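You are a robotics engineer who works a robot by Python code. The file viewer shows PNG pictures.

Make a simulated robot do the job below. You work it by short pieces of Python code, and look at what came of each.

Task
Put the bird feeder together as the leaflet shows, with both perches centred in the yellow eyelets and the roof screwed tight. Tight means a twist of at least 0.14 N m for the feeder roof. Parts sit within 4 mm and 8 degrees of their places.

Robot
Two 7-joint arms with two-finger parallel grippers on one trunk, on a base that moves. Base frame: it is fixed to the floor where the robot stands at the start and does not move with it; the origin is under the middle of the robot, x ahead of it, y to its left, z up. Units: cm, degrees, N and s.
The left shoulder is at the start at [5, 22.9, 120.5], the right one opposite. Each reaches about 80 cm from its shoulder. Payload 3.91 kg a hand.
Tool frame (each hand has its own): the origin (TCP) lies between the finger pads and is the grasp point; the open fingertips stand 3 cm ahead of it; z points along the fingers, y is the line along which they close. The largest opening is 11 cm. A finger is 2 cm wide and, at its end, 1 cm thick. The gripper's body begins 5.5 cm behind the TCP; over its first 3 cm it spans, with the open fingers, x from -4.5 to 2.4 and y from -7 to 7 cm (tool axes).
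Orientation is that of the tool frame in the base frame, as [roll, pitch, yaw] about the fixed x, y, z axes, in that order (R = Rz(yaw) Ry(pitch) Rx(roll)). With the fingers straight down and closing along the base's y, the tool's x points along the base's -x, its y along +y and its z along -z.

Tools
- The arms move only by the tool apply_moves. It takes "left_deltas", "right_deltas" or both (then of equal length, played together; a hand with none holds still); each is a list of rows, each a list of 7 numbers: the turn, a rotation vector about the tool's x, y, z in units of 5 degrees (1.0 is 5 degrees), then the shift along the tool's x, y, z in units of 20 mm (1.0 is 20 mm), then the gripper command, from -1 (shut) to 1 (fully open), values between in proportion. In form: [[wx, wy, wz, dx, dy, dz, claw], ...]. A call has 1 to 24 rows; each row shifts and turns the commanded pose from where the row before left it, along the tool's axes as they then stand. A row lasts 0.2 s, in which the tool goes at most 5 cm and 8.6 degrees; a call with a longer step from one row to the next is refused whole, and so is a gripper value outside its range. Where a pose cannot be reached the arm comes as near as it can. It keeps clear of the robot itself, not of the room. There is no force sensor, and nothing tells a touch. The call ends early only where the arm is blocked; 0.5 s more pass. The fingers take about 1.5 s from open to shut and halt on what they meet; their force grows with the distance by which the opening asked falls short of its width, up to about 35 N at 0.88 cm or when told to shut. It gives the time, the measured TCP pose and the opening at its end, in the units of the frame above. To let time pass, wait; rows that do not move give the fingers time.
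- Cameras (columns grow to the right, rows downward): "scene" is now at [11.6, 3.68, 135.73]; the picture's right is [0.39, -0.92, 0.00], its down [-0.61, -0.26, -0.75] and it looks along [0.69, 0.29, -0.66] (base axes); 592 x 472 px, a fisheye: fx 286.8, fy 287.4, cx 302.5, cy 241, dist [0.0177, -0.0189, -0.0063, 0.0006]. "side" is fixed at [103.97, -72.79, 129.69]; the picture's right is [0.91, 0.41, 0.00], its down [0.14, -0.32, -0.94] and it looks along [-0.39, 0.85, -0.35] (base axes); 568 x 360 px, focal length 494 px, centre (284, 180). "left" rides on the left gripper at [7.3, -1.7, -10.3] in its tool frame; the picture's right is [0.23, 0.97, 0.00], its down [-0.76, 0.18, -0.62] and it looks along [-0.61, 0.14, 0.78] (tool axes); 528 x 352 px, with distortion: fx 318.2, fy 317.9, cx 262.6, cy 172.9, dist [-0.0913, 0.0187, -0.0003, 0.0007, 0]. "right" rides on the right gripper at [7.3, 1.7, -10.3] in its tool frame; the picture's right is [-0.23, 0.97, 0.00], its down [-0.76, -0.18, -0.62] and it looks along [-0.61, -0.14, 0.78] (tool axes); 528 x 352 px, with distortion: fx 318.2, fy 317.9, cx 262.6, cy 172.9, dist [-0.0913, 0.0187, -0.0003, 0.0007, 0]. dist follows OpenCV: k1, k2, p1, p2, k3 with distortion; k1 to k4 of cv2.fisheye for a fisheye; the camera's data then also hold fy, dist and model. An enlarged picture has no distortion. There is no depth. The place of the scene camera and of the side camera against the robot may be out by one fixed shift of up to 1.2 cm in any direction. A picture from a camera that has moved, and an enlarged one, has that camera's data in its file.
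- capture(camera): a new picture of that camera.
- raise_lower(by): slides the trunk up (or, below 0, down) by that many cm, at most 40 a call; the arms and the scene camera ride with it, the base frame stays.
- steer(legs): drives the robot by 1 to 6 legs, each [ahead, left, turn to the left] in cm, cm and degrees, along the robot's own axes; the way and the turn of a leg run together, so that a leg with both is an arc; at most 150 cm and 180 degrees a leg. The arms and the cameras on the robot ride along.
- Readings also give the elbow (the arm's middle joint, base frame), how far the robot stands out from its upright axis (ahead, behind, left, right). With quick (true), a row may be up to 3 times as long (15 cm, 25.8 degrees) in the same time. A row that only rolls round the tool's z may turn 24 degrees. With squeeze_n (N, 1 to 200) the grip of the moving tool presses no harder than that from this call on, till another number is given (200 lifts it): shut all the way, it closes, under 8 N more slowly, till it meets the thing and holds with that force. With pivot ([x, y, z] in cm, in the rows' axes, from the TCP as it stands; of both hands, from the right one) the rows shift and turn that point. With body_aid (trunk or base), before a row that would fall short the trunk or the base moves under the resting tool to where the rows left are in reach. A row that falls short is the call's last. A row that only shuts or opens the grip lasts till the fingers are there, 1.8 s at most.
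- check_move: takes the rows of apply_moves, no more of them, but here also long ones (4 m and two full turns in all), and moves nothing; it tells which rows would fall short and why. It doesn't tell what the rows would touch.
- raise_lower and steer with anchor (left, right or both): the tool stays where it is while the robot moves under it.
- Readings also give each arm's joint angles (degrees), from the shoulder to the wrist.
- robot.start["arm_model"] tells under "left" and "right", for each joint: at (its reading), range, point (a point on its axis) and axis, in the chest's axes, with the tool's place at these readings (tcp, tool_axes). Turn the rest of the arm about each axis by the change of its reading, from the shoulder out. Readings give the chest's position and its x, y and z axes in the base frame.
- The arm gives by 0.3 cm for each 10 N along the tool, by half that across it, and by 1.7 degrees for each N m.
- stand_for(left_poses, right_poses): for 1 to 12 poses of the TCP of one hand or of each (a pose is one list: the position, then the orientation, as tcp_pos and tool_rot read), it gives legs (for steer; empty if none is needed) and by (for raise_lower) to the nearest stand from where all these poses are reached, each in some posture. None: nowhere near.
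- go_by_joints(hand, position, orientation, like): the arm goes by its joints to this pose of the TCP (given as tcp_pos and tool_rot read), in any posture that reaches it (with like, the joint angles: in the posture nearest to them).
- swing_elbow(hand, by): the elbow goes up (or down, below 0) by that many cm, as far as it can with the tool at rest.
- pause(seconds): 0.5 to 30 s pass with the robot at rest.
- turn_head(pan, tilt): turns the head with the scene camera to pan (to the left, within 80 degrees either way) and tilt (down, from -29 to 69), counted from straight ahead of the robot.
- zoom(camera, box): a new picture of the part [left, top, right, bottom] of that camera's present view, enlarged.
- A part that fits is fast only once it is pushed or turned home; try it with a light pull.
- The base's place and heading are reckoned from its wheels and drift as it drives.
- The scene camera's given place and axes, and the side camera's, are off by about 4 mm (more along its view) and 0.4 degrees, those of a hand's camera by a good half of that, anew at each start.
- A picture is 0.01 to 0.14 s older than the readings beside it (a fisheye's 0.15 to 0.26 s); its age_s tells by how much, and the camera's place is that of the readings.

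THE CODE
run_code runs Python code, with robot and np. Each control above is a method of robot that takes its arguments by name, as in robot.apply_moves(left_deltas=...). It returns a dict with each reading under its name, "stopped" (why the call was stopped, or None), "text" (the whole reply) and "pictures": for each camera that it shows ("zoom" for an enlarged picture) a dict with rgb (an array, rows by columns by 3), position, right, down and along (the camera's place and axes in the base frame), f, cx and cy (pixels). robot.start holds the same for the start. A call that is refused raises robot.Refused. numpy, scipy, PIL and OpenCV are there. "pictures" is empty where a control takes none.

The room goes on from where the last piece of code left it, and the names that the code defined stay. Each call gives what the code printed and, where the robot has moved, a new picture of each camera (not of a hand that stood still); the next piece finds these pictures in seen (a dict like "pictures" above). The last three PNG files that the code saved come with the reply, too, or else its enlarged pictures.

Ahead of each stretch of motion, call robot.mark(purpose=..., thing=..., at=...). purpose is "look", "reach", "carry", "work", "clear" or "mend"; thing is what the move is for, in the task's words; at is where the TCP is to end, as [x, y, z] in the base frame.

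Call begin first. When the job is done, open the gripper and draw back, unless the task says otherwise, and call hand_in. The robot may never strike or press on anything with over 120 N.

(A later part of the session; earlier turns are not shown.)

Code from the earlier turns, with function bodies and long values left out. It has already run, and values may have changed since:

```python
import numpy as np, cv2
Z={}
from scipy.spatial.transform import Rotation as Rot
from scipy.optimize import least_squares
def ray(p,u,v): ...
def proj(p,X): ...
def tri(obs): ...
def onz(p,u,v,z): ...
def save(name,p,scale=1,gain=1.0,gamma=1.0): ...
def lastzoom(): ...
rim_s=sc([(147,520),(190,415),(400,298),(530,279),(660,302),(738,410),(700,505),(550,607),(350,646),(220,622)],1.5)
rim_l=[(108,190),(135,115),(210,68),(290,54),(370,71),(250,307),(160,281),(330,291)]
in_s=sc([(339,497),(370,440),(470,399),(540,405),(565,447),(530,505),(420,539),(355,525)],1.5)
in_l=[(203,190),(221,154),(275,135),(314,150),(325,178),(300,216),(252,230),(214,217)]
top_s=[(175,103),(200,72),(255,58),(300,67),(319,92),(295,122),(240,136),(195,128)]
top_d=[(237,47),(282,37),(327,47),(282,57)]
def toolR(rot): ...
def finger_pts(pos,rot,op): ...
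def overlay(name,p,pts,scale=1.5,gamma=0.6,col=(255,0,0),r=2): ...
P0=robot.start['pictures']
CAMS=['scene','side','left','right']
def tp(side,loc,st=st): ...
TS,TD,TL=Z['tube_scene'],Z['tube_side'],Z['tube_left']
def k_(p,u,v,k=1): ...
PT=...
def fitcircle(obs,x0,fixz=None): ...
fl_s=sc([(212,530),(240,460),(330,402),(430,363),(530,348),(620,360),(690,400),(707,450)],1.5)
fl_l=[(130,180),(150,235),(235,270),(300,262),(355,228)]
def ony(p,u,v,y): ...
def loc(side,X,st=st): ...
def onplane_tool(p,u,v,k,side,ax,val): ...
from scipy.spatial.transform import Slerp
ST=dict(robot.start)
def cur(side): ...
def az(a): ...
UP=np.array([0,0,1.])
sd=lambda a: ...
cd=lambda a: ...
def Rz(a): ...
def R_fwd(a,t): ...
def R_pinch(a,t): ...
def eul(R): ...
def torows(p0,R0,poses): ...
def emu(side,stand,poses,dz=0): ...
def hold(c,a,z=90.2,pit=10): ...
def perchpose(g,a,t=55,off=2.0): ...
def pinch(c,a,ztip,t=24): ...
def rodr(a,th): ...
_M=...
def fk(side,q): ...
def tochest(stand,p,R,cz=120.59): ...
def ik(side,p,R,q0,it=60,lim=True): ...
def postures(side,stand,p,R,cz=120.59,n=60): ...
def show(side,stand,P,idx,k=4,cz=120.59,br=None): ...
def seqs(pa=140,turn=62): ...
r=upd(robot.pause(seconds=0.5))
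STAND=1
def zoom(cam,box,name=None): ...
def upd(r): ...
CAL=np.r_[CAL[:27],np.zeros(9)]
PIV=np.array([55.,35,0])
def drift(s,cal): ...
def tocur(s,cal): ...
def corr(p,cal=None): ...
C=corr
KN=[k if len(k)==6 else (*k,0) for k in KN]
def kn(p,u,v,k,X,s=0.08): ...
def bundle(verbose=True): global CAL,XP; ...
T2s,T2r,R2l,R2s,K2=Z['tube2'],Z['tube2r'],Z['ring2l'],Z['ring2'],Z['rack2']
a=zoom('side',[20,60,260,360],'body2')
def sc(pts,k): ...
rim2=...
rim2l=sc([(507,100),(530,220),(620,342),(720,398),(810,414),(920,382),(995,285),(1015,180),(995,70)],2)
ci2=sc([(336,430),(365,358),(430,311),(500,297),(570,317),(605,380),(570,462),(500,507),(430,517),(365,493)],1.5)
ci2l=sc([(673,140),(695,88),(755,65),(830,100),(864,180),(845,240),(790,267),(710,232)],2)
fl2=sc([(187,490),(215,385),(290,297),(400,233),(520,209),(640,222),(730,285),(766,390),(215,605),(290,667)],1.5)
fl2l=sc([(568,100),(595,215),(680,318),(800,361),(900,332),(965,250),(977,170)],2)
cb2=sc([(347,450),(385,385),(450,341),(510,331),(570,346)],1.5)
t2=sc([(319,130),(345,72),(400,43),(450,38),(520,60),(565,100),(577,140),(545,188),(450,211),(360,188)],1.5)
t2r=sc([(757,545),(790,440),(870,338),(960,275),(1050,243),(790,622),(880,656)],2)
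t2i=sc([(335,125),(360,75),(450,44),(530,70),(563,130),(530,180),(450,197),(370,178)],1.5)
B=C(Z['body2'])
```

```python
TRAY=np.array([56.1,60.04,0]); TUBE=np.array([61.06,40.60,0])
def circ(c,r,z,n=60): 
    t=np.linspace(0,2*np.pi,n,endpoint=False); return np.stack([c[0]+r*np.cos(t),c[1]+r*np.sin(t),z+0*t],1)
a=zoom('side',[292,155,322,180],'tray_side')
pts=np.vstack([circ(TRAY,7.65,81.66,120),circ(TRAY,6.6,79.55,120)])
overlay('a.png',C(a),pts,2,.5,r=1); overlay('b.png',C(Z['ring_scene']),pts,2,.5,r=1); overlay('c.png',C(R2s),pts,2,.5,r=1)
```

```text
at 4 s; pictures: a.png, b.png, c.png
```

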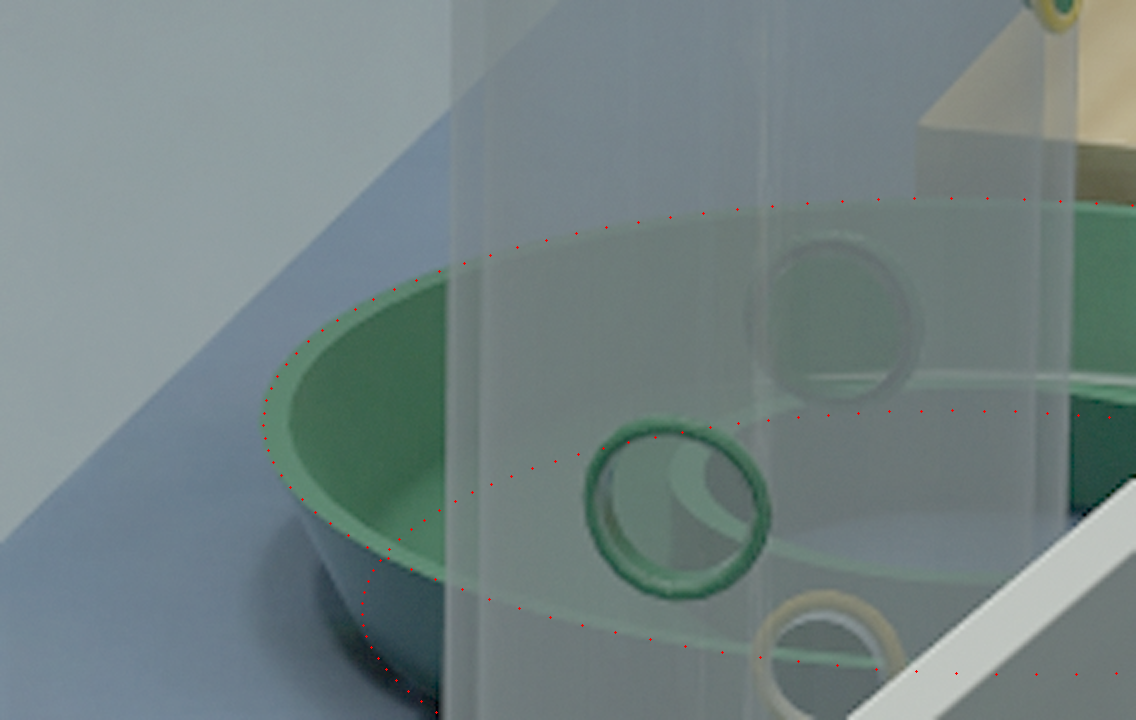

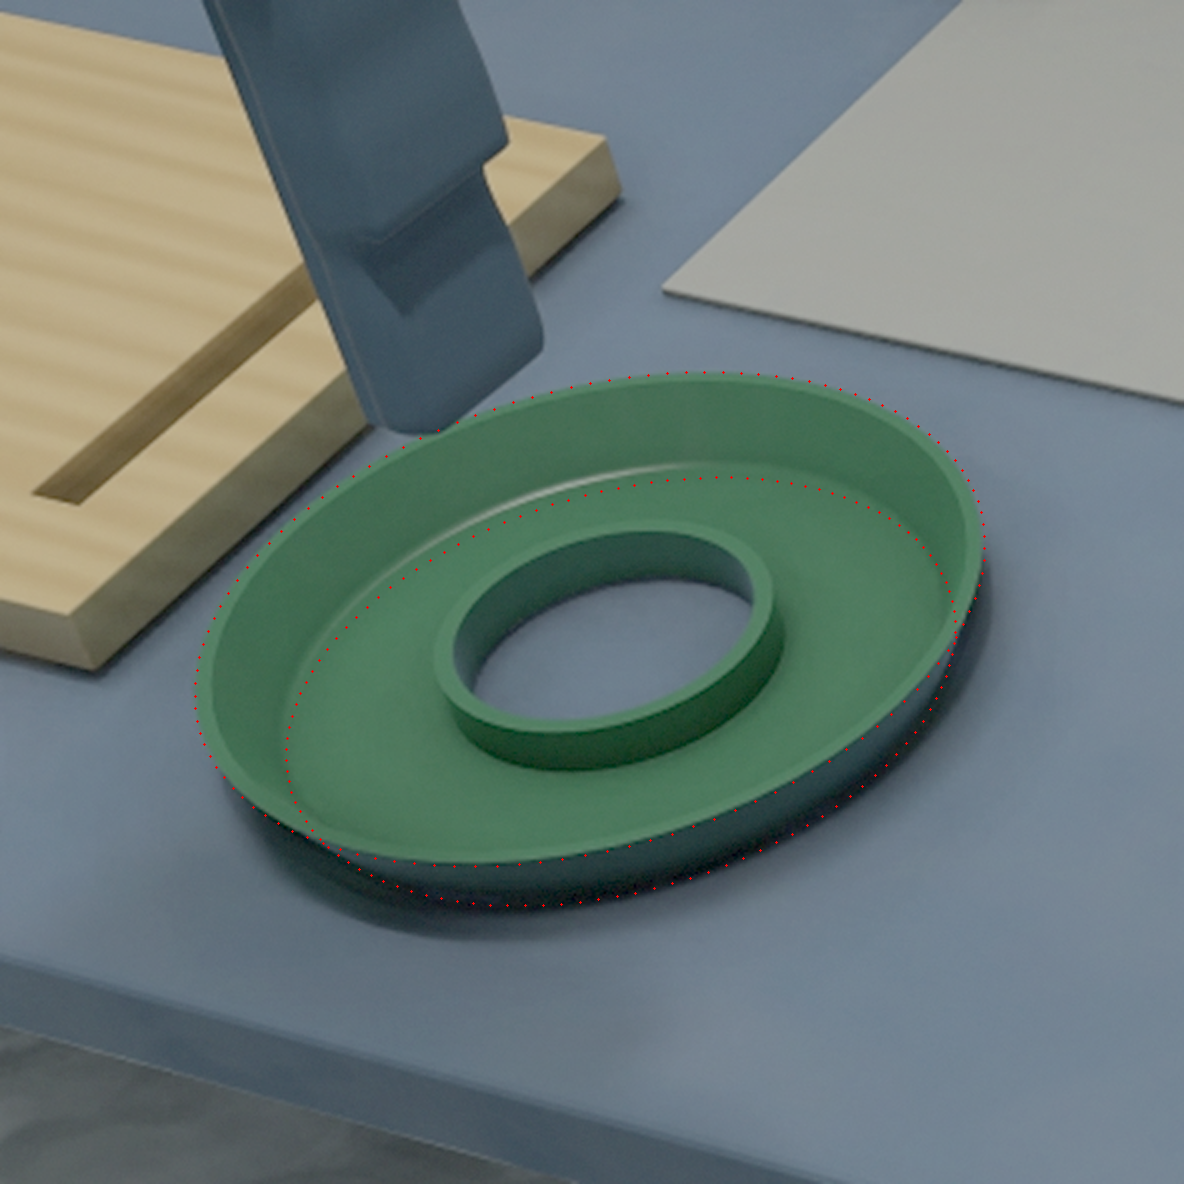

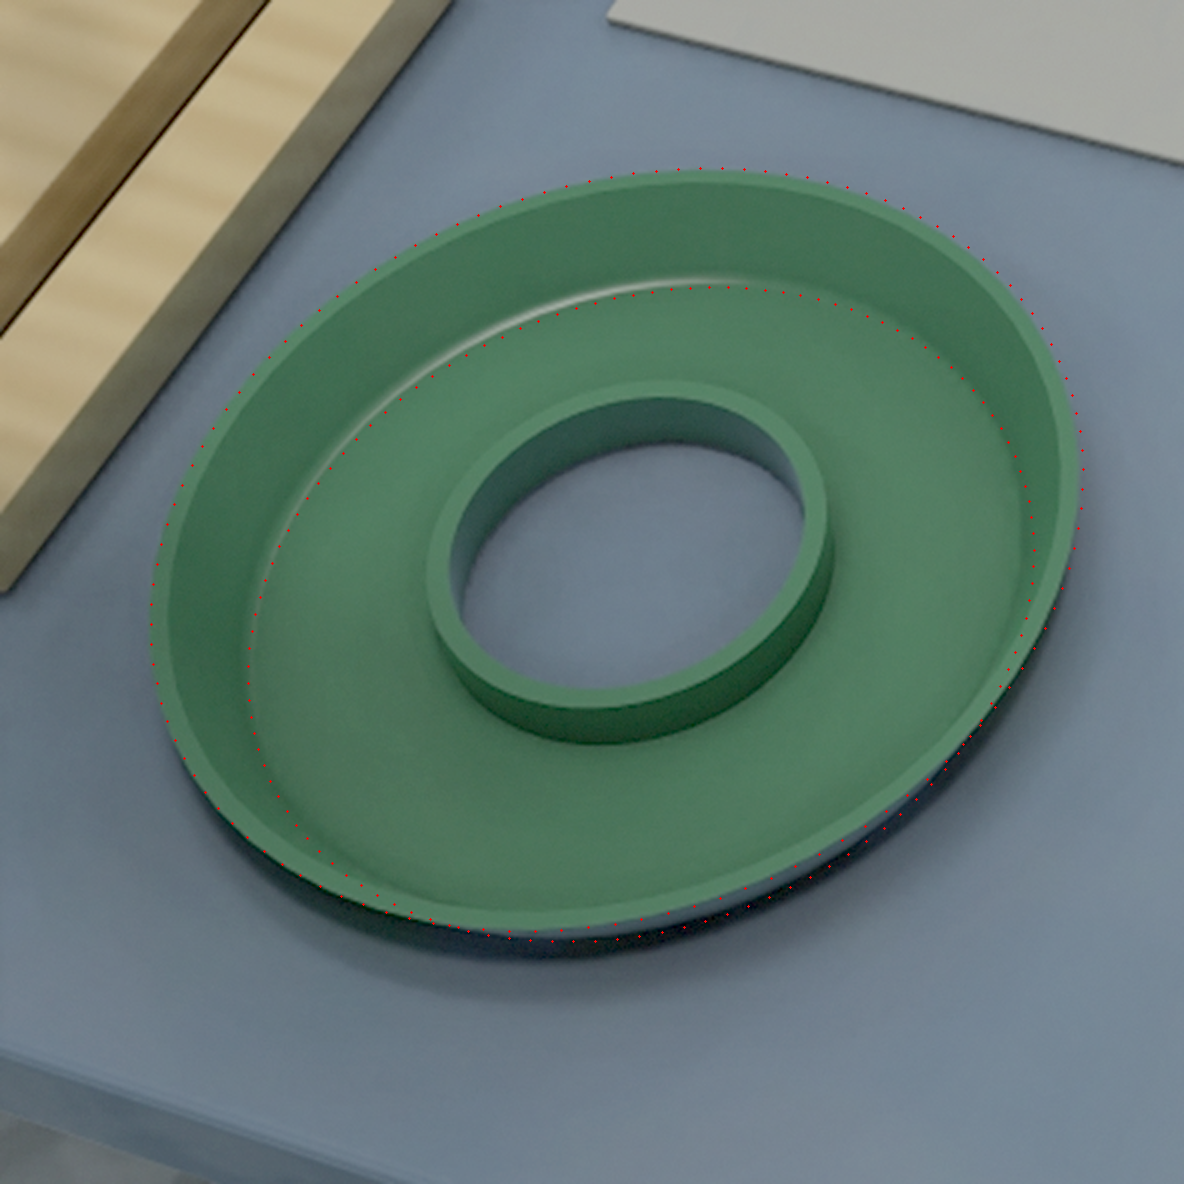

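```python
def stand_now(): 
    c=ST['chest position']; return (c[0],c[1],ST['robot x, y, heading'][2]),c[2]
def pinch(c,a,ztip,t=26,back=0):
    R=R_pinch(a,t); return np.array([c[0],c[1],ztip])+az(a)*6.91-R[:,2]*(3.05+back),R
PA=145
pre=pinch(TRAY,PA,80.5,back=11)
sn,cz=stand_now()
q,e=ik('left',*tochest(sn,*pre,cz),[25,62,-40,108,72,-62,55]); print(q.round(0),e)
q0=np.array(ST['left_joint angles'])
for s in np.linspace(0,1,6):
    x,R,P,A=fk('left',q0+(q-q0)*s); print((x+[sn[0],sn[1],cz]).round(1),R[:,2].round(2),(P[3]+[sn[0],sn[1],cz]).round(0))
Lp=[pinch(TRAY,PA,80.5),pinch(TRAY,PA,104),pinch(TUBE,PA,104),pinch(TUBE,PA,82),pinch(TUBE,PA,82,back=8),(hold(TUBE,96)[0]+az(96)*12+UP*5,R_fwd(276,60)),(hold(TUBE,96)[0]+az(96)*7,hold(TUBE,96)[1]),hold(TUBE,96),hold(TUBE,158)]
qq=q.copy(); pp=pre
for p,R in Lp:
    sl=Slerp([0,1],Rot.from_matrix([pp[1],R]))
    for s in np.linspace(0,1,11)[1:]:
        qq,e=ik('left',*tochest(sn,pp[0]+(p-pp[0])*s,sl(s).as_matrix(),cz),qq)
    print(qq.round(0),round(e,2),(fk('left',qq)[2][3]+[sn[0],sn[1],cz]).round(0)); pp=(p,R)
QPRE=q
```

```text
[ 13. 115. -55. 124. 112. -20.  55.] 0.01914493113977453
[ 52.4  69.1 110.4] [ 0. -0. -1.] [ 24.  78. 129.]
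[ 52.4  68.3 105.9] [ 0.05 -0.06 -1.  ] [ 23.  78. 130.]
[ 51.5  67.8 101.8] [ 0.11 -0.12 -0.99] [ 22.  78. 131.]
[49.9 67.5 98.2] [ 0.18 -0.18 -0.97] [ 21.  77. 131.]
[47.8 67.5 95.3] [ 0.26 -0.23 -0.94] [ 20.  77. 132.]
[45.3 67.6 93.1] [ 0.36 -0.25 -0.9 ] [ 18.  77. 132.]
[ -2.  90. -39. 112.  77. -27.  79.] 0.02 [ 21.  79. 119.]
[ 22. 122. -35. 126. 123. -42.  63.] 0.0 [ 15.  75. 135.]
[-22. 145.  14. 133. 109. -22. 115.] 0.0 [ 31.  66. 144.]
[-66. 138.  26. 122.  26. -28. 172.] 6.56 [ 42.  68. 128.]
[-52. 135.  14. 133.  34. -25. 169.] 0.02 [ 38.  70. 133.]
[-64. 147. -20.  91.  65.  75. 172.] 10.14 [ 43.  66. 130.]
[-66. 147.  -5.  82.  69.  86. 172.] 18.49 [ 44.  65. 129.]
[-66. 147.   4.  87.  70.  75. 172.] 18.53 [ 44.  65. 129.]
[-66. 147.  17. 123. 141.  89. 148.] 18.73 [ 44.  65. 129.]
at 4 s; pictures: none, as the robot has not moved
```

```python
def ik2(side,p,R,q0,qref,it=150,k=0.15):
    q=np.array(q0,float); rg=_M[side]['rg']
    for i in range(it):
        x,Rr,P,A=fk(side,q); e=np.r_[p-x,20*Rot.from_matrix(R@Rr.T).as_rotvec()]
        J=np.vstack([np.cross(A,x-P).T,20*A.T]); Jp=J.T@np.linalg.inv(J@J.T+0.5*np.eye(6))
        N=np.eye(7)-np.linalg.pinv(J)@J
        dq=np.degrees(Jp@e)+(k if i<it-8 else 0)*N@(np.array(qref)-q); dq*=min(1,5/max(1e-9,np.abs(dq).max()))
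        q=np.clip(q+dq,rg[:,0],rg[:,1])
    return q,np.linalg.norm(e)
for PA in(120,145,170):
    pre=pinch(TRAY,PA,80.5,back=9)
    ref=[25,55,-40,108,72,-62,55]
    q,e=ik2('left',*tochest(sn,*pre,cz),ref,ref); print('PA',PA,q.round(0),round(e,2))
    for s in np.linspace(0,1,5):
        x,R,P,A=fk('left',q0+(q-q0)*s); print('   ',(x+[sn[0],sn[1],cz]).round(1),R[:,2].round(2),(P[3]+[sn[0],sn[1],cz]).round(0))
    Lp=[pinch(TRAY,PA,80.5),pinch(TRAY,PA,104),pinch(TUBE,PA,104),pinch(TUBE,PA,82),pinch(TUBE,PA,82,back=8),(hold(TUBE,96)[0]+az(96)*12+UP*5,R_fwd(276,60)),(hold(TUBE,96)[0]+az(96)*7,hold(TUBE,96)[1]),hold(TUBE,96),hold(TUBE,158)]
    qq=q.copy(); pp=pre
    for p,R in Lp:
        sl=Slerp([0,1],Rot.from_matrix([pp[1],R]))
        for s in np.linspace(0,1,21)[1:]:
            qq,e=ik2('left',*tochest(sn,pp[0]+(p-pp[0])*s,sl(s).as_matrix(),cz),qq,qq,it=10,k=0)
        print(qq.round(0),round(e,2),(fk('left',qq)[2][3]+[sn[0],sn[1],cz]).round(0)); pp=(p,R)
```

```text
PA 120 [ 28.  97. -57. 102. 118. -48.  21.] 0.0
    [ 52.4  69.1 110.4] [ 0. -0. -1.] [ 24.  78. 129.]
    [ 52.   70.3 105.7] [ 0.04 -0.13 -0.99] [ 22.  78. 128.]
    [ 51.4  70.9 101. ] [ 0.09 -0.24 -0.97] [ 21.  79. 126.]
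    [50.8 71.  96.1] [ 0.15 -0.33 -0.93] [ 20.  79. 125.]
    [49.9 70.7 91.3] [ 0.22 -0.38 -0.9 ] [ 19.  79. 123.]
[ 26.  84. -58.  97. 106. -43.  27.] 0.0 [ 23.  79. 116.]
[ 40. 100. -40. 109. 117. -71.  39.] 0.0 [ 18.  79. 125.]
[ 53.  61. -39. 120.  88. -88.  81.] 0.0 [ 33.  75. 112.]
[ 30.  58. -51. 109.  67. -60.  69.] 0.0 [ 29.  74. 106.]
[ 32.  69. -45. 118.  77. -64.  70.] 0.0 [ 27.  77. 110.]
[ 30.  63. -36.  88. 126. -71.  96.] 0.0 [ 28.  75. 108.]
[ 23.  48. -34.  75. 137. -72.  80.] 0.0 [ 29.  71. 101.]
[ 24.  43. -37.  80. 132. -64.  85.] 0.0 [ 31.  69. 100.]
[  9.  50. -51. 117. 132.  31.  90.] 0.0 [ 24.  71. 100.]
PA 145 [ 28. 107. -66. 122.  97. -27.  66.] 0.0
    [ 52.4  69.1 110.4] [ 0. -0. -1.] [ 24.  78. 129.]
    [ 52.2  69.7 104.9] [ 0.09 -0.03 -1.  ] [ 22.  78. 129.]
    [50.9 69.8 99.6] [ 0.17 -0.09 -0.98] [ 20.  78. 129.]
    [48.7 69.  95. ] [ 0.26 -0.16 -0.95] [ 18.  78. 128.]
    [46.  67.1 91.3] [ 0.36 -0.25 -0.9 ] [ 17.  78. 127.]
[ 25.  90. -66. 112.  77. -27.  79.] 0.0 [ 21.  79. 119.]
[ 42. 112. -45. 126. 110. -54.  71.] 0.0 [ 14.  78. 129.]
[ 51.  57. -37. 133.  74. -94. 117.] 0.0 [ 34.  74. 111.]
[ 24.  56. -51. 121.  44. -63. 110.] 0.0 [ 28.  73. 104.]
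[ 26.  67. -46. 133.  53. -68. 114.] 0.0 [ 27.  76. 109.]
[ 27.  61. -32.  88. 124. -72.  97.] 0.0 [ 28.  75. 107.]
[ 21.  46. -30.  75. 134. -74.  82.] 0.0 [ 29.  70. 100.]
[ 23.  41. -34.  80. 129. -65.  86.] 0.0 [30. 68. 99.]
[ 13.  51. -56. 117. 131.  33.  93.] 0.0 [ 25.  71. 101.]
PA 170 [ 36. 105. -75. 138.  45. -36. 139.] 0.0
    [ 52.4  69.1 110.4] [ 0. -0. -1.] [ 24.  78. 129.]
    [ 51.7  71.9 104.3] [ 0.11  0.16 -0.98] [ 22.  78. 129.]
    [50.  72.1 98.9] [ 0.23  0.21 -0.95] [ 20.  78. 128.]
    [47.5 68.9 94.3] [ 0.34  0.13 -0.93] [ 18.  79. 127.]
    [44.  62.2 91.3] [ 0.43 -0.08 -0.9 ] [ 16.  79. 126.]
[ 34.  88. -79. 124.  34. -37. 144.] 0.0 [ 22.  79. 118.]
[ 53. 108. -50. 139.  88. -61. 118.] 0.0 [ 14.  78. 126.]
[  63.   49.  -53.  138.   64. -104.  155.] 0.0 [ 39.  71. 112.]
[ 37.  51. -72. 125.  27. -75. 153.] 0.0 [ 33.  71. 104.]
[ 41.  56. -67. 139.  35. -86. 156.] 0.0 [ 33.  73. 107.]
[ 36.  66. -47.  88. 132. -67.  93.] 0.0 [ 29.  76. 110.]
[ 27.  52. -44.  75. 145. -69.  76.] 0.0 [ 30.  72. 103.]
[ 29.  47. -47.  80. 140. -60.  80.] 0.0 [ 32.  70. 102.]
[  1.  44. -40. 117. 138.  25.  78.] 0.0 [21. 69. 97.]
at 4 s; pictures: none, as the robot has not moved
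```

```python
def swivel(side,p,R,q,step=6,n=40):
    out=[]
    for sg in(1,-1):
        qq=np.array(q,float); prev=None
        for i in range(n):
            x,Rr,P,A=fk(side,qq); J=np.vstack([np.cross(A,x-P).T,20*A.T]); nv=np.linalg.svd(J)[2][-1]
            if prev is None: nv=nv*sg
            elif nv@prev<0: nv=-nv
            prev=nv; q2,e=ik2(side,p,R,qq+nv*step,qq,it=10,k=0)
            if e>0.1 or np.abs(q2-qq).max()<0.5: break
            qq=q2; out.append((sg*(i+1),qq.copy()))
    return [b for a,b in sorted(out,key=lambda a:a[0])]
PA=130
pre=pinch(TRAY,PA,80.5,back=7)
pc,Rc=tochest(sn,*pre,cz); q,e=ik2('left',pc,Rc,ref,ref)
for qq in swivel('left',pc,Rc,q,step=12,n=20): print(qq.round(0),(fk('left',qq)[2][3]+[sn[0],sn[1],cz]).round(0))
```

```text
[ 124.  105. -144.  109.   95.  -55.   42.] [ 15.  79. 115.]
[ 116.  102. -137.  109.   97.  -52.   42.] [ 15.  79. 117.]
[ 107.  101. -130.  109.   99.  -49.   41.] [ 16.  79. 118.]
[  98.   99. -123.  109.  101.  -47.   41.] [ 16.  79. 119.]
[  89.   99. -115.  109.  102.  -46.   40.] [ 17.  79. 120.]
[  80.   98. -108.  109.  104.  -44.   40.] [ 17.  79. 120.]
[  71.   98. -100.  109.  105.  -43.   39.] [ 17.  79. 121.]
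[ 62.  98. -92. 109. 106. -42.  39.] [ 18.  79. 121.]
[ 53.  98. -84. 109. 107. -41.  38.] [ 18.  79. 122.]
[ 44.  98. -76. 109. 109. -39.  38.] [ 18.  79. 123.]
[ 35.  98. -68. 109. 110. -38.  37.] [ 19.  79. 123.]
[ 18. 100. -53. 109. 114. -35.  35.] [ 20.  79. 124.]
[  9. 101. -46. 109. 117. -33.  33.] [ 20.  79. 125.]
[  1. 103. -40. 109. 121. -31.  31.] [ 21.  79. 126.]
[ -7. 106. -35. 109. 126. -28.  27.] [ 22.  78. 128.]
[-13. 109. -31. 109. 133. -25.  22.] [ 23.  78. 129.]
[-18. 111. -29. 109. 141. -23.  16.] [ 24.  77. 130.]
[-22. 114. -28. 109. 149. -21.   9.] [ 26.  77. 131.]
[-25. 117. -27. 109. 158. -20.   2.] [ 27.  76. 132.]
[-27. 118. -27. 109. 164. -19.  -3.] [ 27.  76. 132.]
at 4 s; pictures: none, as the robot has not moved
```

```python
def chk(side,poses):
    return robot.check_move(**{side+'_deltas':torows(*cur(side),[(p,R,0) for p,R in poses])})['text']
for PA in(90,105,120,135,150):
    Lp=[pinch(TRAY,PA,80.5,back=5),pinch(TRAY,PA,80.5),pinch(TRAY,PA,104),pinch(TUBE,PA,104),pinch(TUBE,PA,82),pinch(TUBE,PA,82,back=6),(hold(TUBE,96)[0]+az(96)*12+UP*5,R_fwd(276,60)),(hold(TUBE,96)[0]+az(96)*7,hold(TUBE,96)[1]),hold(TUBE,96),hold(TUBE,158)]
    print(PA,chk('left',Lp)[:170])
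pre=pinch(TRAY,130,80.5,back=7); pc,Rc=tochest(sn,*pre,cz)
q,e=ik2('left',pc,Rc,[-20,62,5,109,80,-75,40],[-20,62,5,109,80,-75,40]);print(q.round(0),e)
for qq in swivel('left',pc,Rc,q,step=12,n=20): print(qq.round(0),(fk('left',qq)[2][3]+[sn[0],sn[1],cz]).round(0))
```

```text
90 left hand would fall short: row 2, 5, 6, 7, 8, 9, 10 (row 2: joint 1, 5 at its end (1 is at the shoulder); short by 3.1 cm and 0.0 degrees; another posture of the arm rea
105 left hand would fall short: row 5, 7, 8, 9, 10 (row 5: joint 1, 5 at its end (1 is at the shoulder); short by 1.4 cm and 0.0 degrees; another posture of the arm reaches t
120 left hand would fall short: row 7, 8, 9, 10 (row 7: joint 1, 5 at its end (1 is at the shoulder); short by 2.6 cm and 28.0 degrees; another posture of the arm reaches the
135 left hand would fall short: row 5, 7, 8, 9, 10 (row 5: joint 1, 7 at its end (1 is at the shoulder); short by 0.8 cm and 0.0 degrees; another posture of the arm reaches t
150 every row is in reach
[-29.  57.  27. 109.  80. -77.  41.] 1.260805833880101e-14
[   0.   22.   40.  109.   48. -115.   23.] [21. 61. 92.]
[  -4.   27.   37.  109.   54. -110.   27.] [19. 63. 93.]
[  -9.   32.   34.  109.   60. -104.   31.] [17. 66. 95.]
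[-13.  38.  31. 109.  66. -98.  35.] [16. 68. 97.]
[-18.  44.  29. 109.  71. -91.  37.] [ 15.  71. 100.]
[-23.  51.  28. 109.  76. -84.  39.] [ 14.  73. 102.]
[-35.  63.  27. 109.  85. -70.  42.] [ 13.  76. 108.]
[-42.  68.  29. 109.  89. -63.  42.] [ 14.  77. 111.]
[-50.  73.  33. 109.  93. -58.  42.] [ 14.  78. 114.]
[-58.  76.  38. 109.  96. -54.  42.] [ 15.  79. 116.]
[-66.  78.  44. 109.  98. -51.  41.] [ 15.  79. 117.]
at 4 s; pictures: scene, side
```

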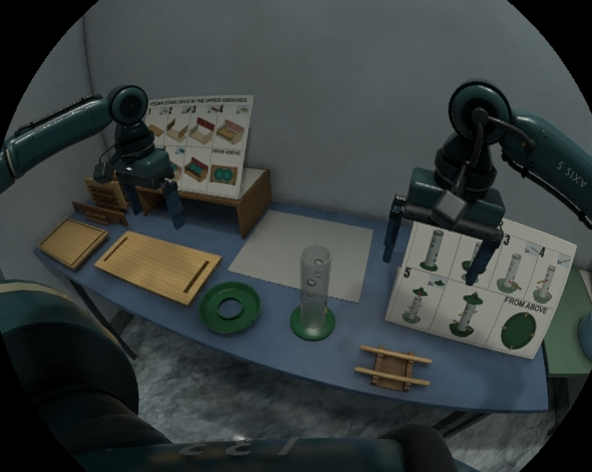

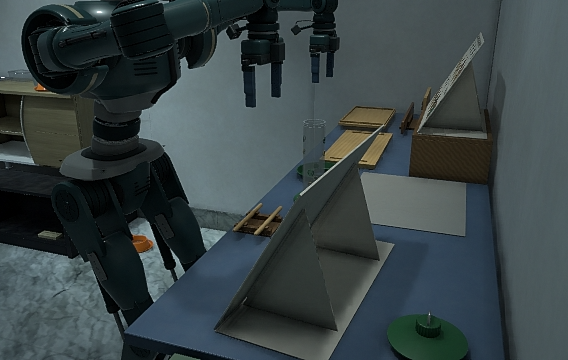

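```python
def simseq(side,q,p0,poses,n=20,pr=True,sn_=None,cz_=None):
    s_,c_=stand_now(); s_=sn_ or s_; c_=cz_ or c_
    qq=np.array(q,float); pp=p0
    for p,R in poses:
        sl=Slerp([0,1],Rot.from_matrix([pp[1],R]))
        for s in np.linspace(0,1,n+1)[1:]:
            qq,e=ik2(side,*tochest(s_,pp[0]+(p-pp[0])*s,sl(s).as_matrix(),c_),qq,qq,it=8,k=0)
        if pr: print('   ',qq.round(0),round(e,2),(Rz(s_[2])@fk(side,qq)[2][3]+[s_[0],s_[1],c_]).round(0))
        pp=(p,R)
    return qq
for PA in(125,140):
    pre=pinch(TRAY,PA,80.5,back=8); pc,Rc=tochest(sn,*pre,cz)
    ref=[-20,55,15,115,70,-80,55]
    q,e=ik2('left',pc,Rc,ref,ref);print(PA,q.round(0),round(e,2))
    for s in np.linspace(0,1,5):
        x,R,P,A=fk('left',q0+(q-q0)*s); print('  path',(x+[sn[0],sn[1],cz]).round(1),R[:,2].round(2),(P[3]+[sn[0],sn[1],cz]).round(0))
    mid=TRAY+(TUBE-TRAY)*.35
    Lp=[pinch(TRAY,PA,80.5),pinch(mid,PA,102),pinch(TUBE,PA,104),pinch(TUBE,PA,82),pinch(TUBE,PA,82,back=6),(hold(TUBE,96)[0]+az(96)*12+UP*5,R_fwd(276,60)),(hold(TUBE,96)[0]+az(96)*7,hold(TUBE,96)[1]),hold(TUBE,96),hold(TUBE,158)]
    simseq('left',q,pre,Lp)
```

```text
125 [-22.  55.  27. 106.  80. -84.  34.] 0.0
  path [ 52.4  69.1 110.4] [ 0. -0. -1.] [ 24.  78. 129.]
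  path [ 52.4  69.9 105.6] [ 0.06 -0.12 -0.99] [ 22.  79. 123.]
  path [ 52.   70.3 100.7] [ 0.13 -0.22 -0.97] [ 20.  79. 116.]
  path [50.9 70.3 95.6] [ 0.19 -0.3  -0.93] [ 17.  77. 110.]
  path [49.3 69.7 90.4] [ 0.25 -0.36 -0.9 ] [ 15.  74. 104.]
    [-15.  51.  12. 100.  73. -76.  33.] 0.0 [ 17.  72. 101.]
    [  8.  66.  10. 119.  89. -94.  64.] 0.0 [ 23.  77. 109.]
    [  41.   50.  -21.  123.   78. -101.   86.] 0.0 [ 34.  72. 106.]
    [ 14.  48. -29. 112.  57. -72.  70.] 0.0 [ 26.  71. 100.]
    [ 13.  55. -23. 119.  64. -75.  72.] 0.0 [ 25.  73. 103.]
    [ 18.  47.  -9.  88. 107. -86. 104.] 0.0 [ 28.  71. 101.]
    [ 15.  34.  -8.  75. 115. -85.  89.] 0.0 [28. 65. 96.]
    [ 16.  29. -13.  80. 110. -78.  94.] 0.0 [29. 63. 95.]
    [-16.   3.  -3. 117.  44. -27. 138.] 0.0 [13. 50. 90.]
140 [-30.  48.  33. 118.  72. -82.  52.] 0.0
  path [ 52.4  69.1 110.4] [ 0. -0. -1.] [ 24.  78. 129.]
  path [ 52.1  68.8 104.6] [ 0.07 -0.12 -0.99] [ 22.  79. 122.]
  path [51.1 68.3 99.4] [ 0.15 -0.21 -0.97] [ 19.  79. 114.]
  path [49.5 67.9 94.7] [ 0.25 -0.27 -0.93] [ 15.  76. 108.]
  path [47.  67.7 90.4] [ 0.34 -0.28 -0.9 ] [ 11.  72. 102.]
    [-22.  45.  17. 110.  64. -73.  51.] 0.0 [ 13.  71. 100.]
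    [  2.  63.  16. 129.  82. -94.  83.] 0.0 [ 22.  76. 107.]
    [  41.   49.  -23.  131.   71. -103.  106.] 0.0 [ 35.  71. 106.]
    [ 11.  48. -33. 119.  45. -71.  93.] 0.0 [ 25.  71. 100.]
    [ 10.  56. -27. 128.  52. -75.  96.] 0.0 [ 25.  73. 103.]
    [ 19.  48. -10.  88. 108. -85. 104.] 0.0 [ 28.  71. 101.]
    [ 15.  35.  -9.  75. 116. -84.  89.] 0.0 [28. 66. 96.]
    [ 16.  29. -14.  80. 111. -77.  93.] 0.0 [29. 63. 95.]
    [-16.   4.  -3. 117.  44. -27. 140.] 0.0 [13. 50. 90.]
at 4 s; pictures: none, as the robot has not moved
```

```python
G=lambda op: float(np.clip(op/11*2-1,-1,1))
GR={'left':1.0,'right':1.0}
def traj(p0,R0,g0,wps,win=0.4):
    "wps: (p,R,g,seconds); piecewise linear in time, corners rounded by a moving mean"
    ts=np.r_[0,np.cumsum([w[3] for w in wps])]; P=np.array([p0]+[w[0] for w in wps],float); Gs=np.array([g0]+[w[2] for w in wps],float)
    sl=Slerp(ts,Rot.from_matrix([R0]+[w[1] for w in wps])); n=int(np.ceil((ts[-1]+win)/0.2-1e-6)); out=[]
    for i in range(1,n+1):
        t=i*(ts[-1]+win)/n; tt=np.clip(np.linspace(t-win,t,21),0,ts[-1])
        out.append((np.array([np.interp(tt,ts,P[:,k]).mean() for k in range(3)]),sl(tt).mean().as_matrix(),float(np.interp(min(t,ts[-1]),ts,Gs))))
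    return out
def mkrows(side,wps,win=0.4,start=None):
    p0,R0=start or cur(side); return torows(p0,R0,traj(p0,R0,GR[side],wps,win))
def rowinfo(rows):
    a=np.array(rows); return len(rows),round(np.linalg.norm(a[:,3:6],axis=1).max()*2,2),round(np.linalg.norm(a[:,:3],axis=1).max()*5,2)
def brief(r,sides=('left','right')):
    print('stopped',r['stopped'],'t',r.get('time_s'),'chest',r.get('chest position'))
    for s in sides: print(s,r[s+'_tcp_pos'],r[s+'_tool_rot'],r[s+'_opening'],r[s+'_joint angles'],r[s+'_elbow'])
def err(side,p,R):
    a,b=cur(side); print('err',side,(a-p).round(2),Rot.from_matrix(b@R.T).as_rotvec(degrees=True).round(2))
def go(side,wps,win=0.4,start=None,check=True,**kw):
    rows=mkrows(side,wps,win,start); print('rows',rowinfo(rows))
    if check:
        t=robot.check_move(**{side+'_deltas':rows})['text']
        if 'every row' not in t: print('NOT RUN:',t); return None
    r=upd(robot.apply_moves(**{side+'_deltas':rows},**kw)); GR[side]=rows[-1][6]; brief(r,[side]); err(side,wps[-1][0],wps[-1][1]); return r
PA=130
pre=pinch(TRAY,PA,80.5,back=8)
robot.mark(purpose='reach',thing='tray',at=[float(v) for v in pinch(TRAY,PA,80.5)[0]])
r=upd(robot.go_by_joints(hand='left',position=[float(v) for v in pre[0]],orientation=[float(v) for v in eul(pre[1])],like=[-24,54,27,110,77,-82,40]))
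print(r['text']); err('left',*pre)
mid=TRAY+(TUBE-TRAY)*.35
Lp=[pinch(TRAY,PA,80.5),pinch(mid,PA,102),pinch(TUBE,PA,104),pinch(TUBE,PA,82),pinch(TUBE,PA,82,back=6),(hold(TUBE,96)[0]+az(96)*12+UP*5,R_fwd(276,60)),(hold(TUBE,96)[0]+az(96)*7,hold(TUBE,96)[1]),hold(TUBE,96),hold(TUBE,158)]
print(chk('left',Lp))
```

```text
time_s: 5.9
left_tcp_pos: [48.53, 69.0, 90.46]
left_tool_rot: [-154.1, 0.1, -139.9]
left_opening: 10.99
left_joint angles: [-25.6, 52.6, 29.7, 109.9, 77.8, -82.7, 40.0]
left_elbow: [13.46, 73.55, 103.7]
right_tcp_pos: [56.1, 22.61, 112.36]
right_tool_rot: [180.0, 0.0, 179.8]
right_opening: 10.99
right_joint angles: [99.7, 19.3, -81.8, 97.5, -79.3, 99.9, -100.1]
right_elbow: [48.47, -5.86, 126.02]
trunk travel left (down, up): [-42.5, 7.8]
robot x, y, heading: [14.31, 25.16, -0.1]
stands out: [46.1, 29.5, 55.6, 37.0]
chest position: [14.33, 25.43, 120.58]
chest axes: [[1.0, -0.0041, 0.0], [0.0041, 1.0, 0.0], [0.0, 0.0, 1.0]]
head pan, tilt: [23.0, 41.1]
err left [-0.01 -0.04  0.03] [ 0.14 -0.01  0.1 ]
every row is in reach
at 6 s; pictures: scene, left, side
```

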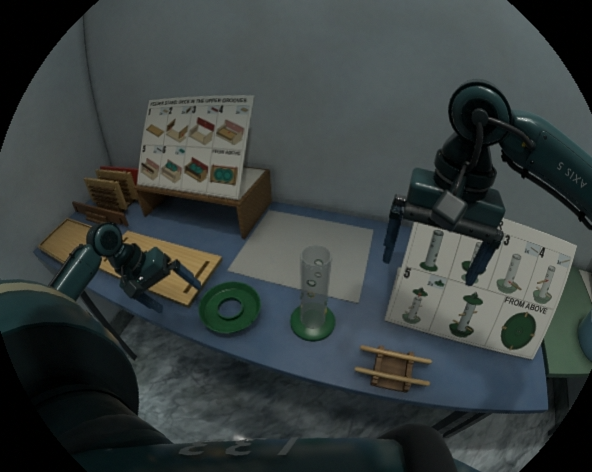

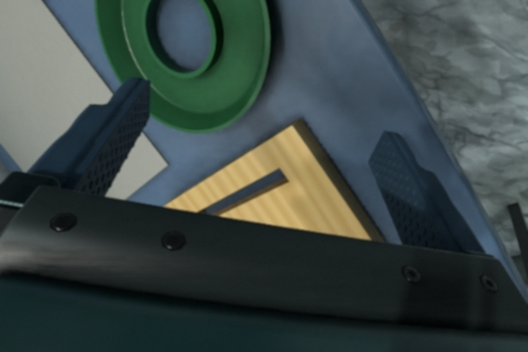

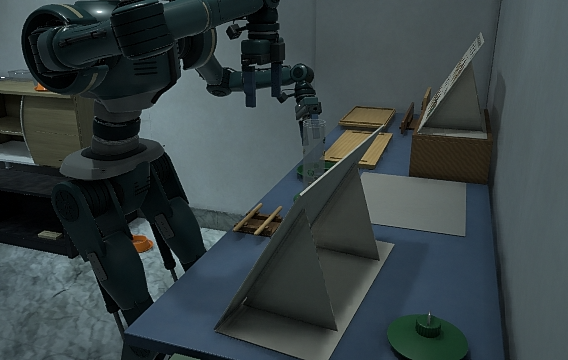

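```python
pl=r['pictures']['left']
pts=np.vstack([circ(TRAY,7.63,81.66,90),circ(TRAY,2.95,81.05,40)])
overlay('a.png',C(pl),np.vstack([pts,finger_pts(ST['left_tcp_pos'],ST['left_tool_rot'],11)]),2,.6,r=2)
```

```text
Traceback (most recent call last):
  File "code31", line 2, in <module>
    pl=r['pictures']['left']
       ~~~~~~~~~~~~~^^^^^^^^
KeyError: 'left'
at 6 s; pictures: none, as the robot has not moved
```

```python
def pic(cam):
    p=robot.capture(camera=cam)['pictures'][cam]; p['cam']=cam; p['stand']=0 if cam=='side' else STAND; return p
pl=pic('left')
pts=np.vstack([circ(TRAY,7.63,81.66,90),circ(TRAY,2.95,81.05,40)])
overlay('a.png',C(pl),np.vstack([pts,finger_pts(ST['left_tcp_pos'],ST['left_tool_rot'],11)]),2,.6,r=2)
```

```text
at 6 s; pictures: a.png
```

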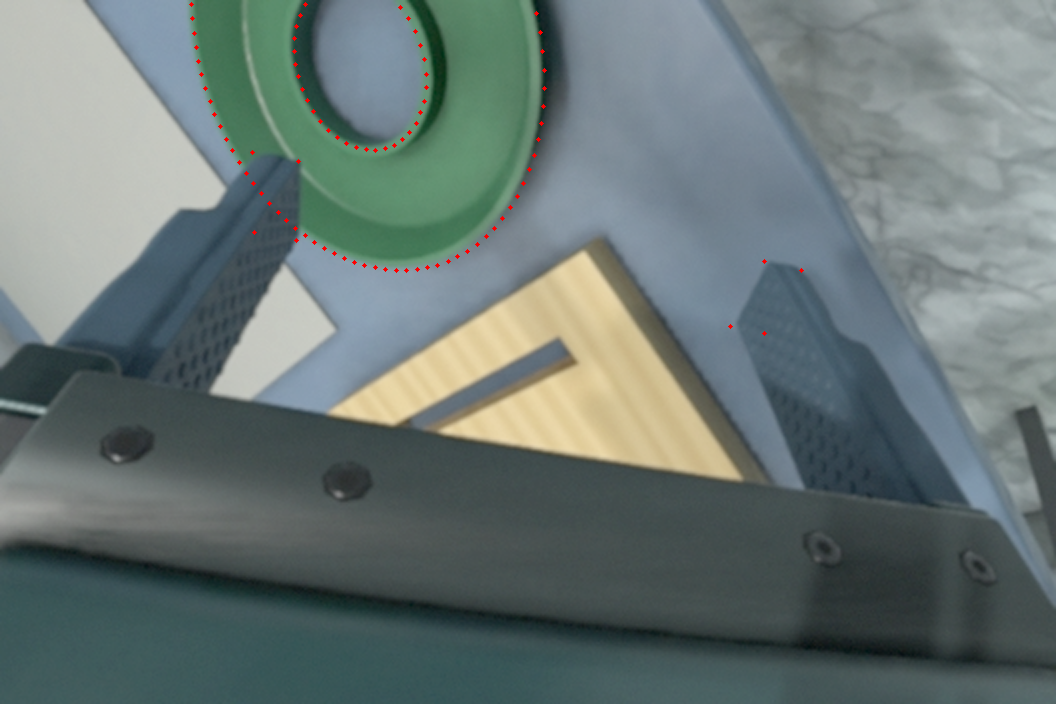

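```python
g=pinch(TRAY,PA,80.5); m=pinch(TRAY,PA,80.5,back=3)
r=go('left',[(m[0],m[1],G(1.8),1.2),(g[0],g[1],G(1.8),1.0)],start=pre)
a=zoom('left',[130,20,400,200],'pin0'); save('a.png',a,1.5,gamma=.6)
r=upd(robot.apply_moves(left_deltas=[[0,0,0,0,0,0,-1]])); GR['left']=-1; brief(r,['left']); err('left',*g)
a=zoom('scene',[165,255,265,355],'pin1'); save('b.png',a,1.5,gamma=.6)
```

```text
rows (13, np.float64(0.83), np.float64(0.0))
stopped None t 8.9 chest [14.29, 25.32, 120.46]
left [50.74, 66.51, 83.59] [-154.4, 0.1, -140.0] 1.79 [-17.8, 49.4, 14.0, 103.4, 70.4, -74.7, 39.2] [15.26, 71.95, 100.9]
err left [-0.06  0.15  0.35] [0.37 0.18 0.  ]
stopped None t 9.6 chest [14.44, 25.29, 120.69]
left [50.9, 66.51, 83.29] [-153.9, 0.1, -140.0] 0.19 [-17.6, 49.1, 13.8, 103.0, 70.7, -74.4, 38.7] [15.26, 72.07, 101.19]
err left [0.1  0.15 0.05] [-0.01 -0.14 -0.  ]
at 10 s; pictures: scene, left, side, a.png, b.png
```

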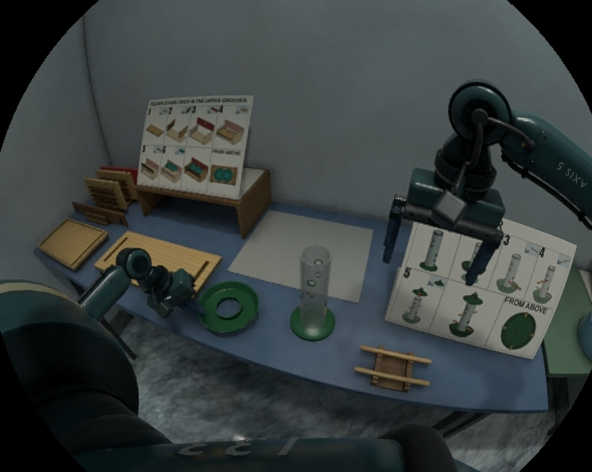

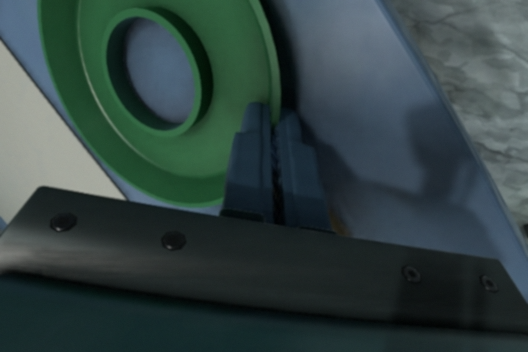

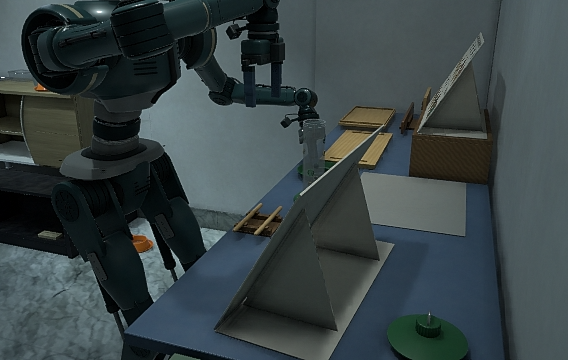

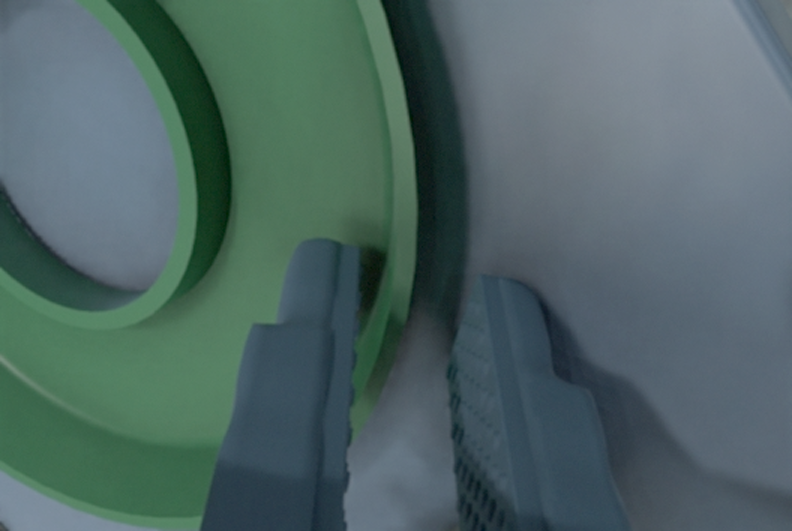

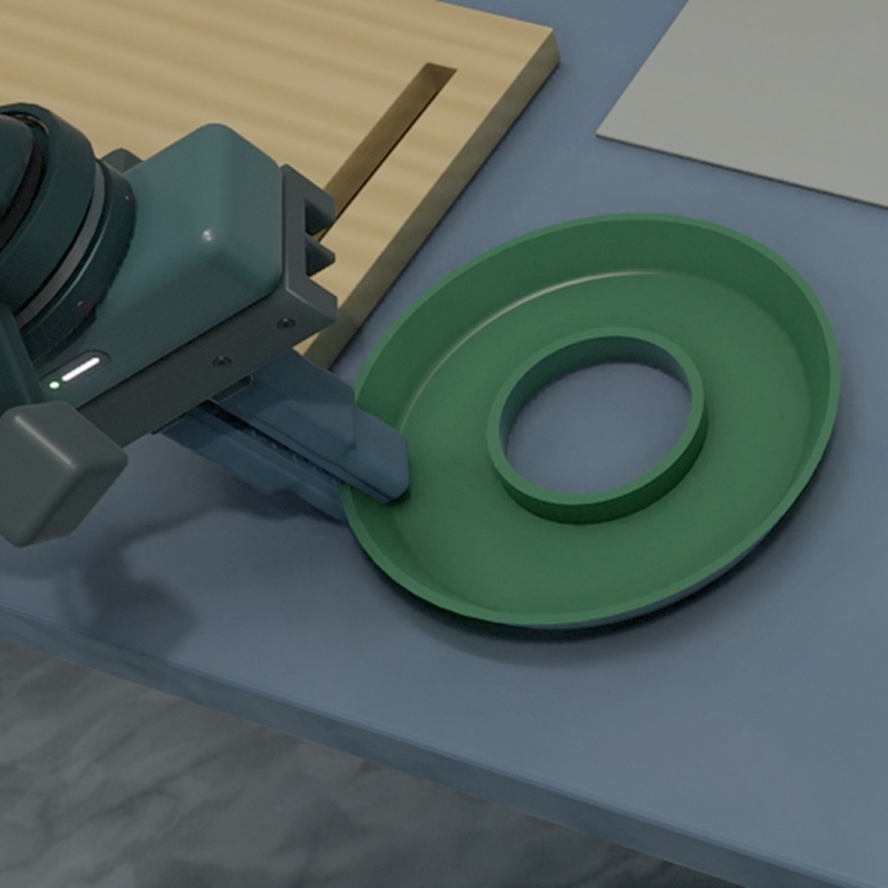

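```python
robot.mark(purpose='carry',thing='tray',at=[float(v) for v in pinch(TUBE,PA,82.1)[0]])
off=az(PA)*-0.15
w1=pinch(TRAY,PA,83); w2=pinch(TRAY+(TUBE-TRAY)*.28,PA,103.5); w3=pinch(TUBE+off,PA,104.2)
r=go('left',[(*w1,-1,0.5),(*w2,-1,1.5),(*w3,-1,1.3)],start=g)
a=zoom('side',[265,85,365,150],'h_side'); save('a.png',a,2,gamma=.6)
a=zoom('scene',[255,195,375,305],'h_scene'); save('b.png',a,1.5,gamma=.6)
a=zoom('left',[20,0,320,215],'h_left'); save('c.png',a,2,gamma=.7)
```

```text
rows (19, np.float64(2.76), np.float64(0.0))
stopped None t 13.9 chest [14.45, 25.3, 120.69]
left [55.91, 46.97, 106.91] [-154.1, -0.3, -140.0] 0.19 [42.5, 52.7, -24.4, 125.4, 78.1, -98.3, 93.1] [34.09, 72.45, 107.4]
err left [ 0.05  0.17 -0.03] [-0.12  0.29 -0.  ]
at 14 s; pictures: scene, left, side, a.png, b.png, c.png
```

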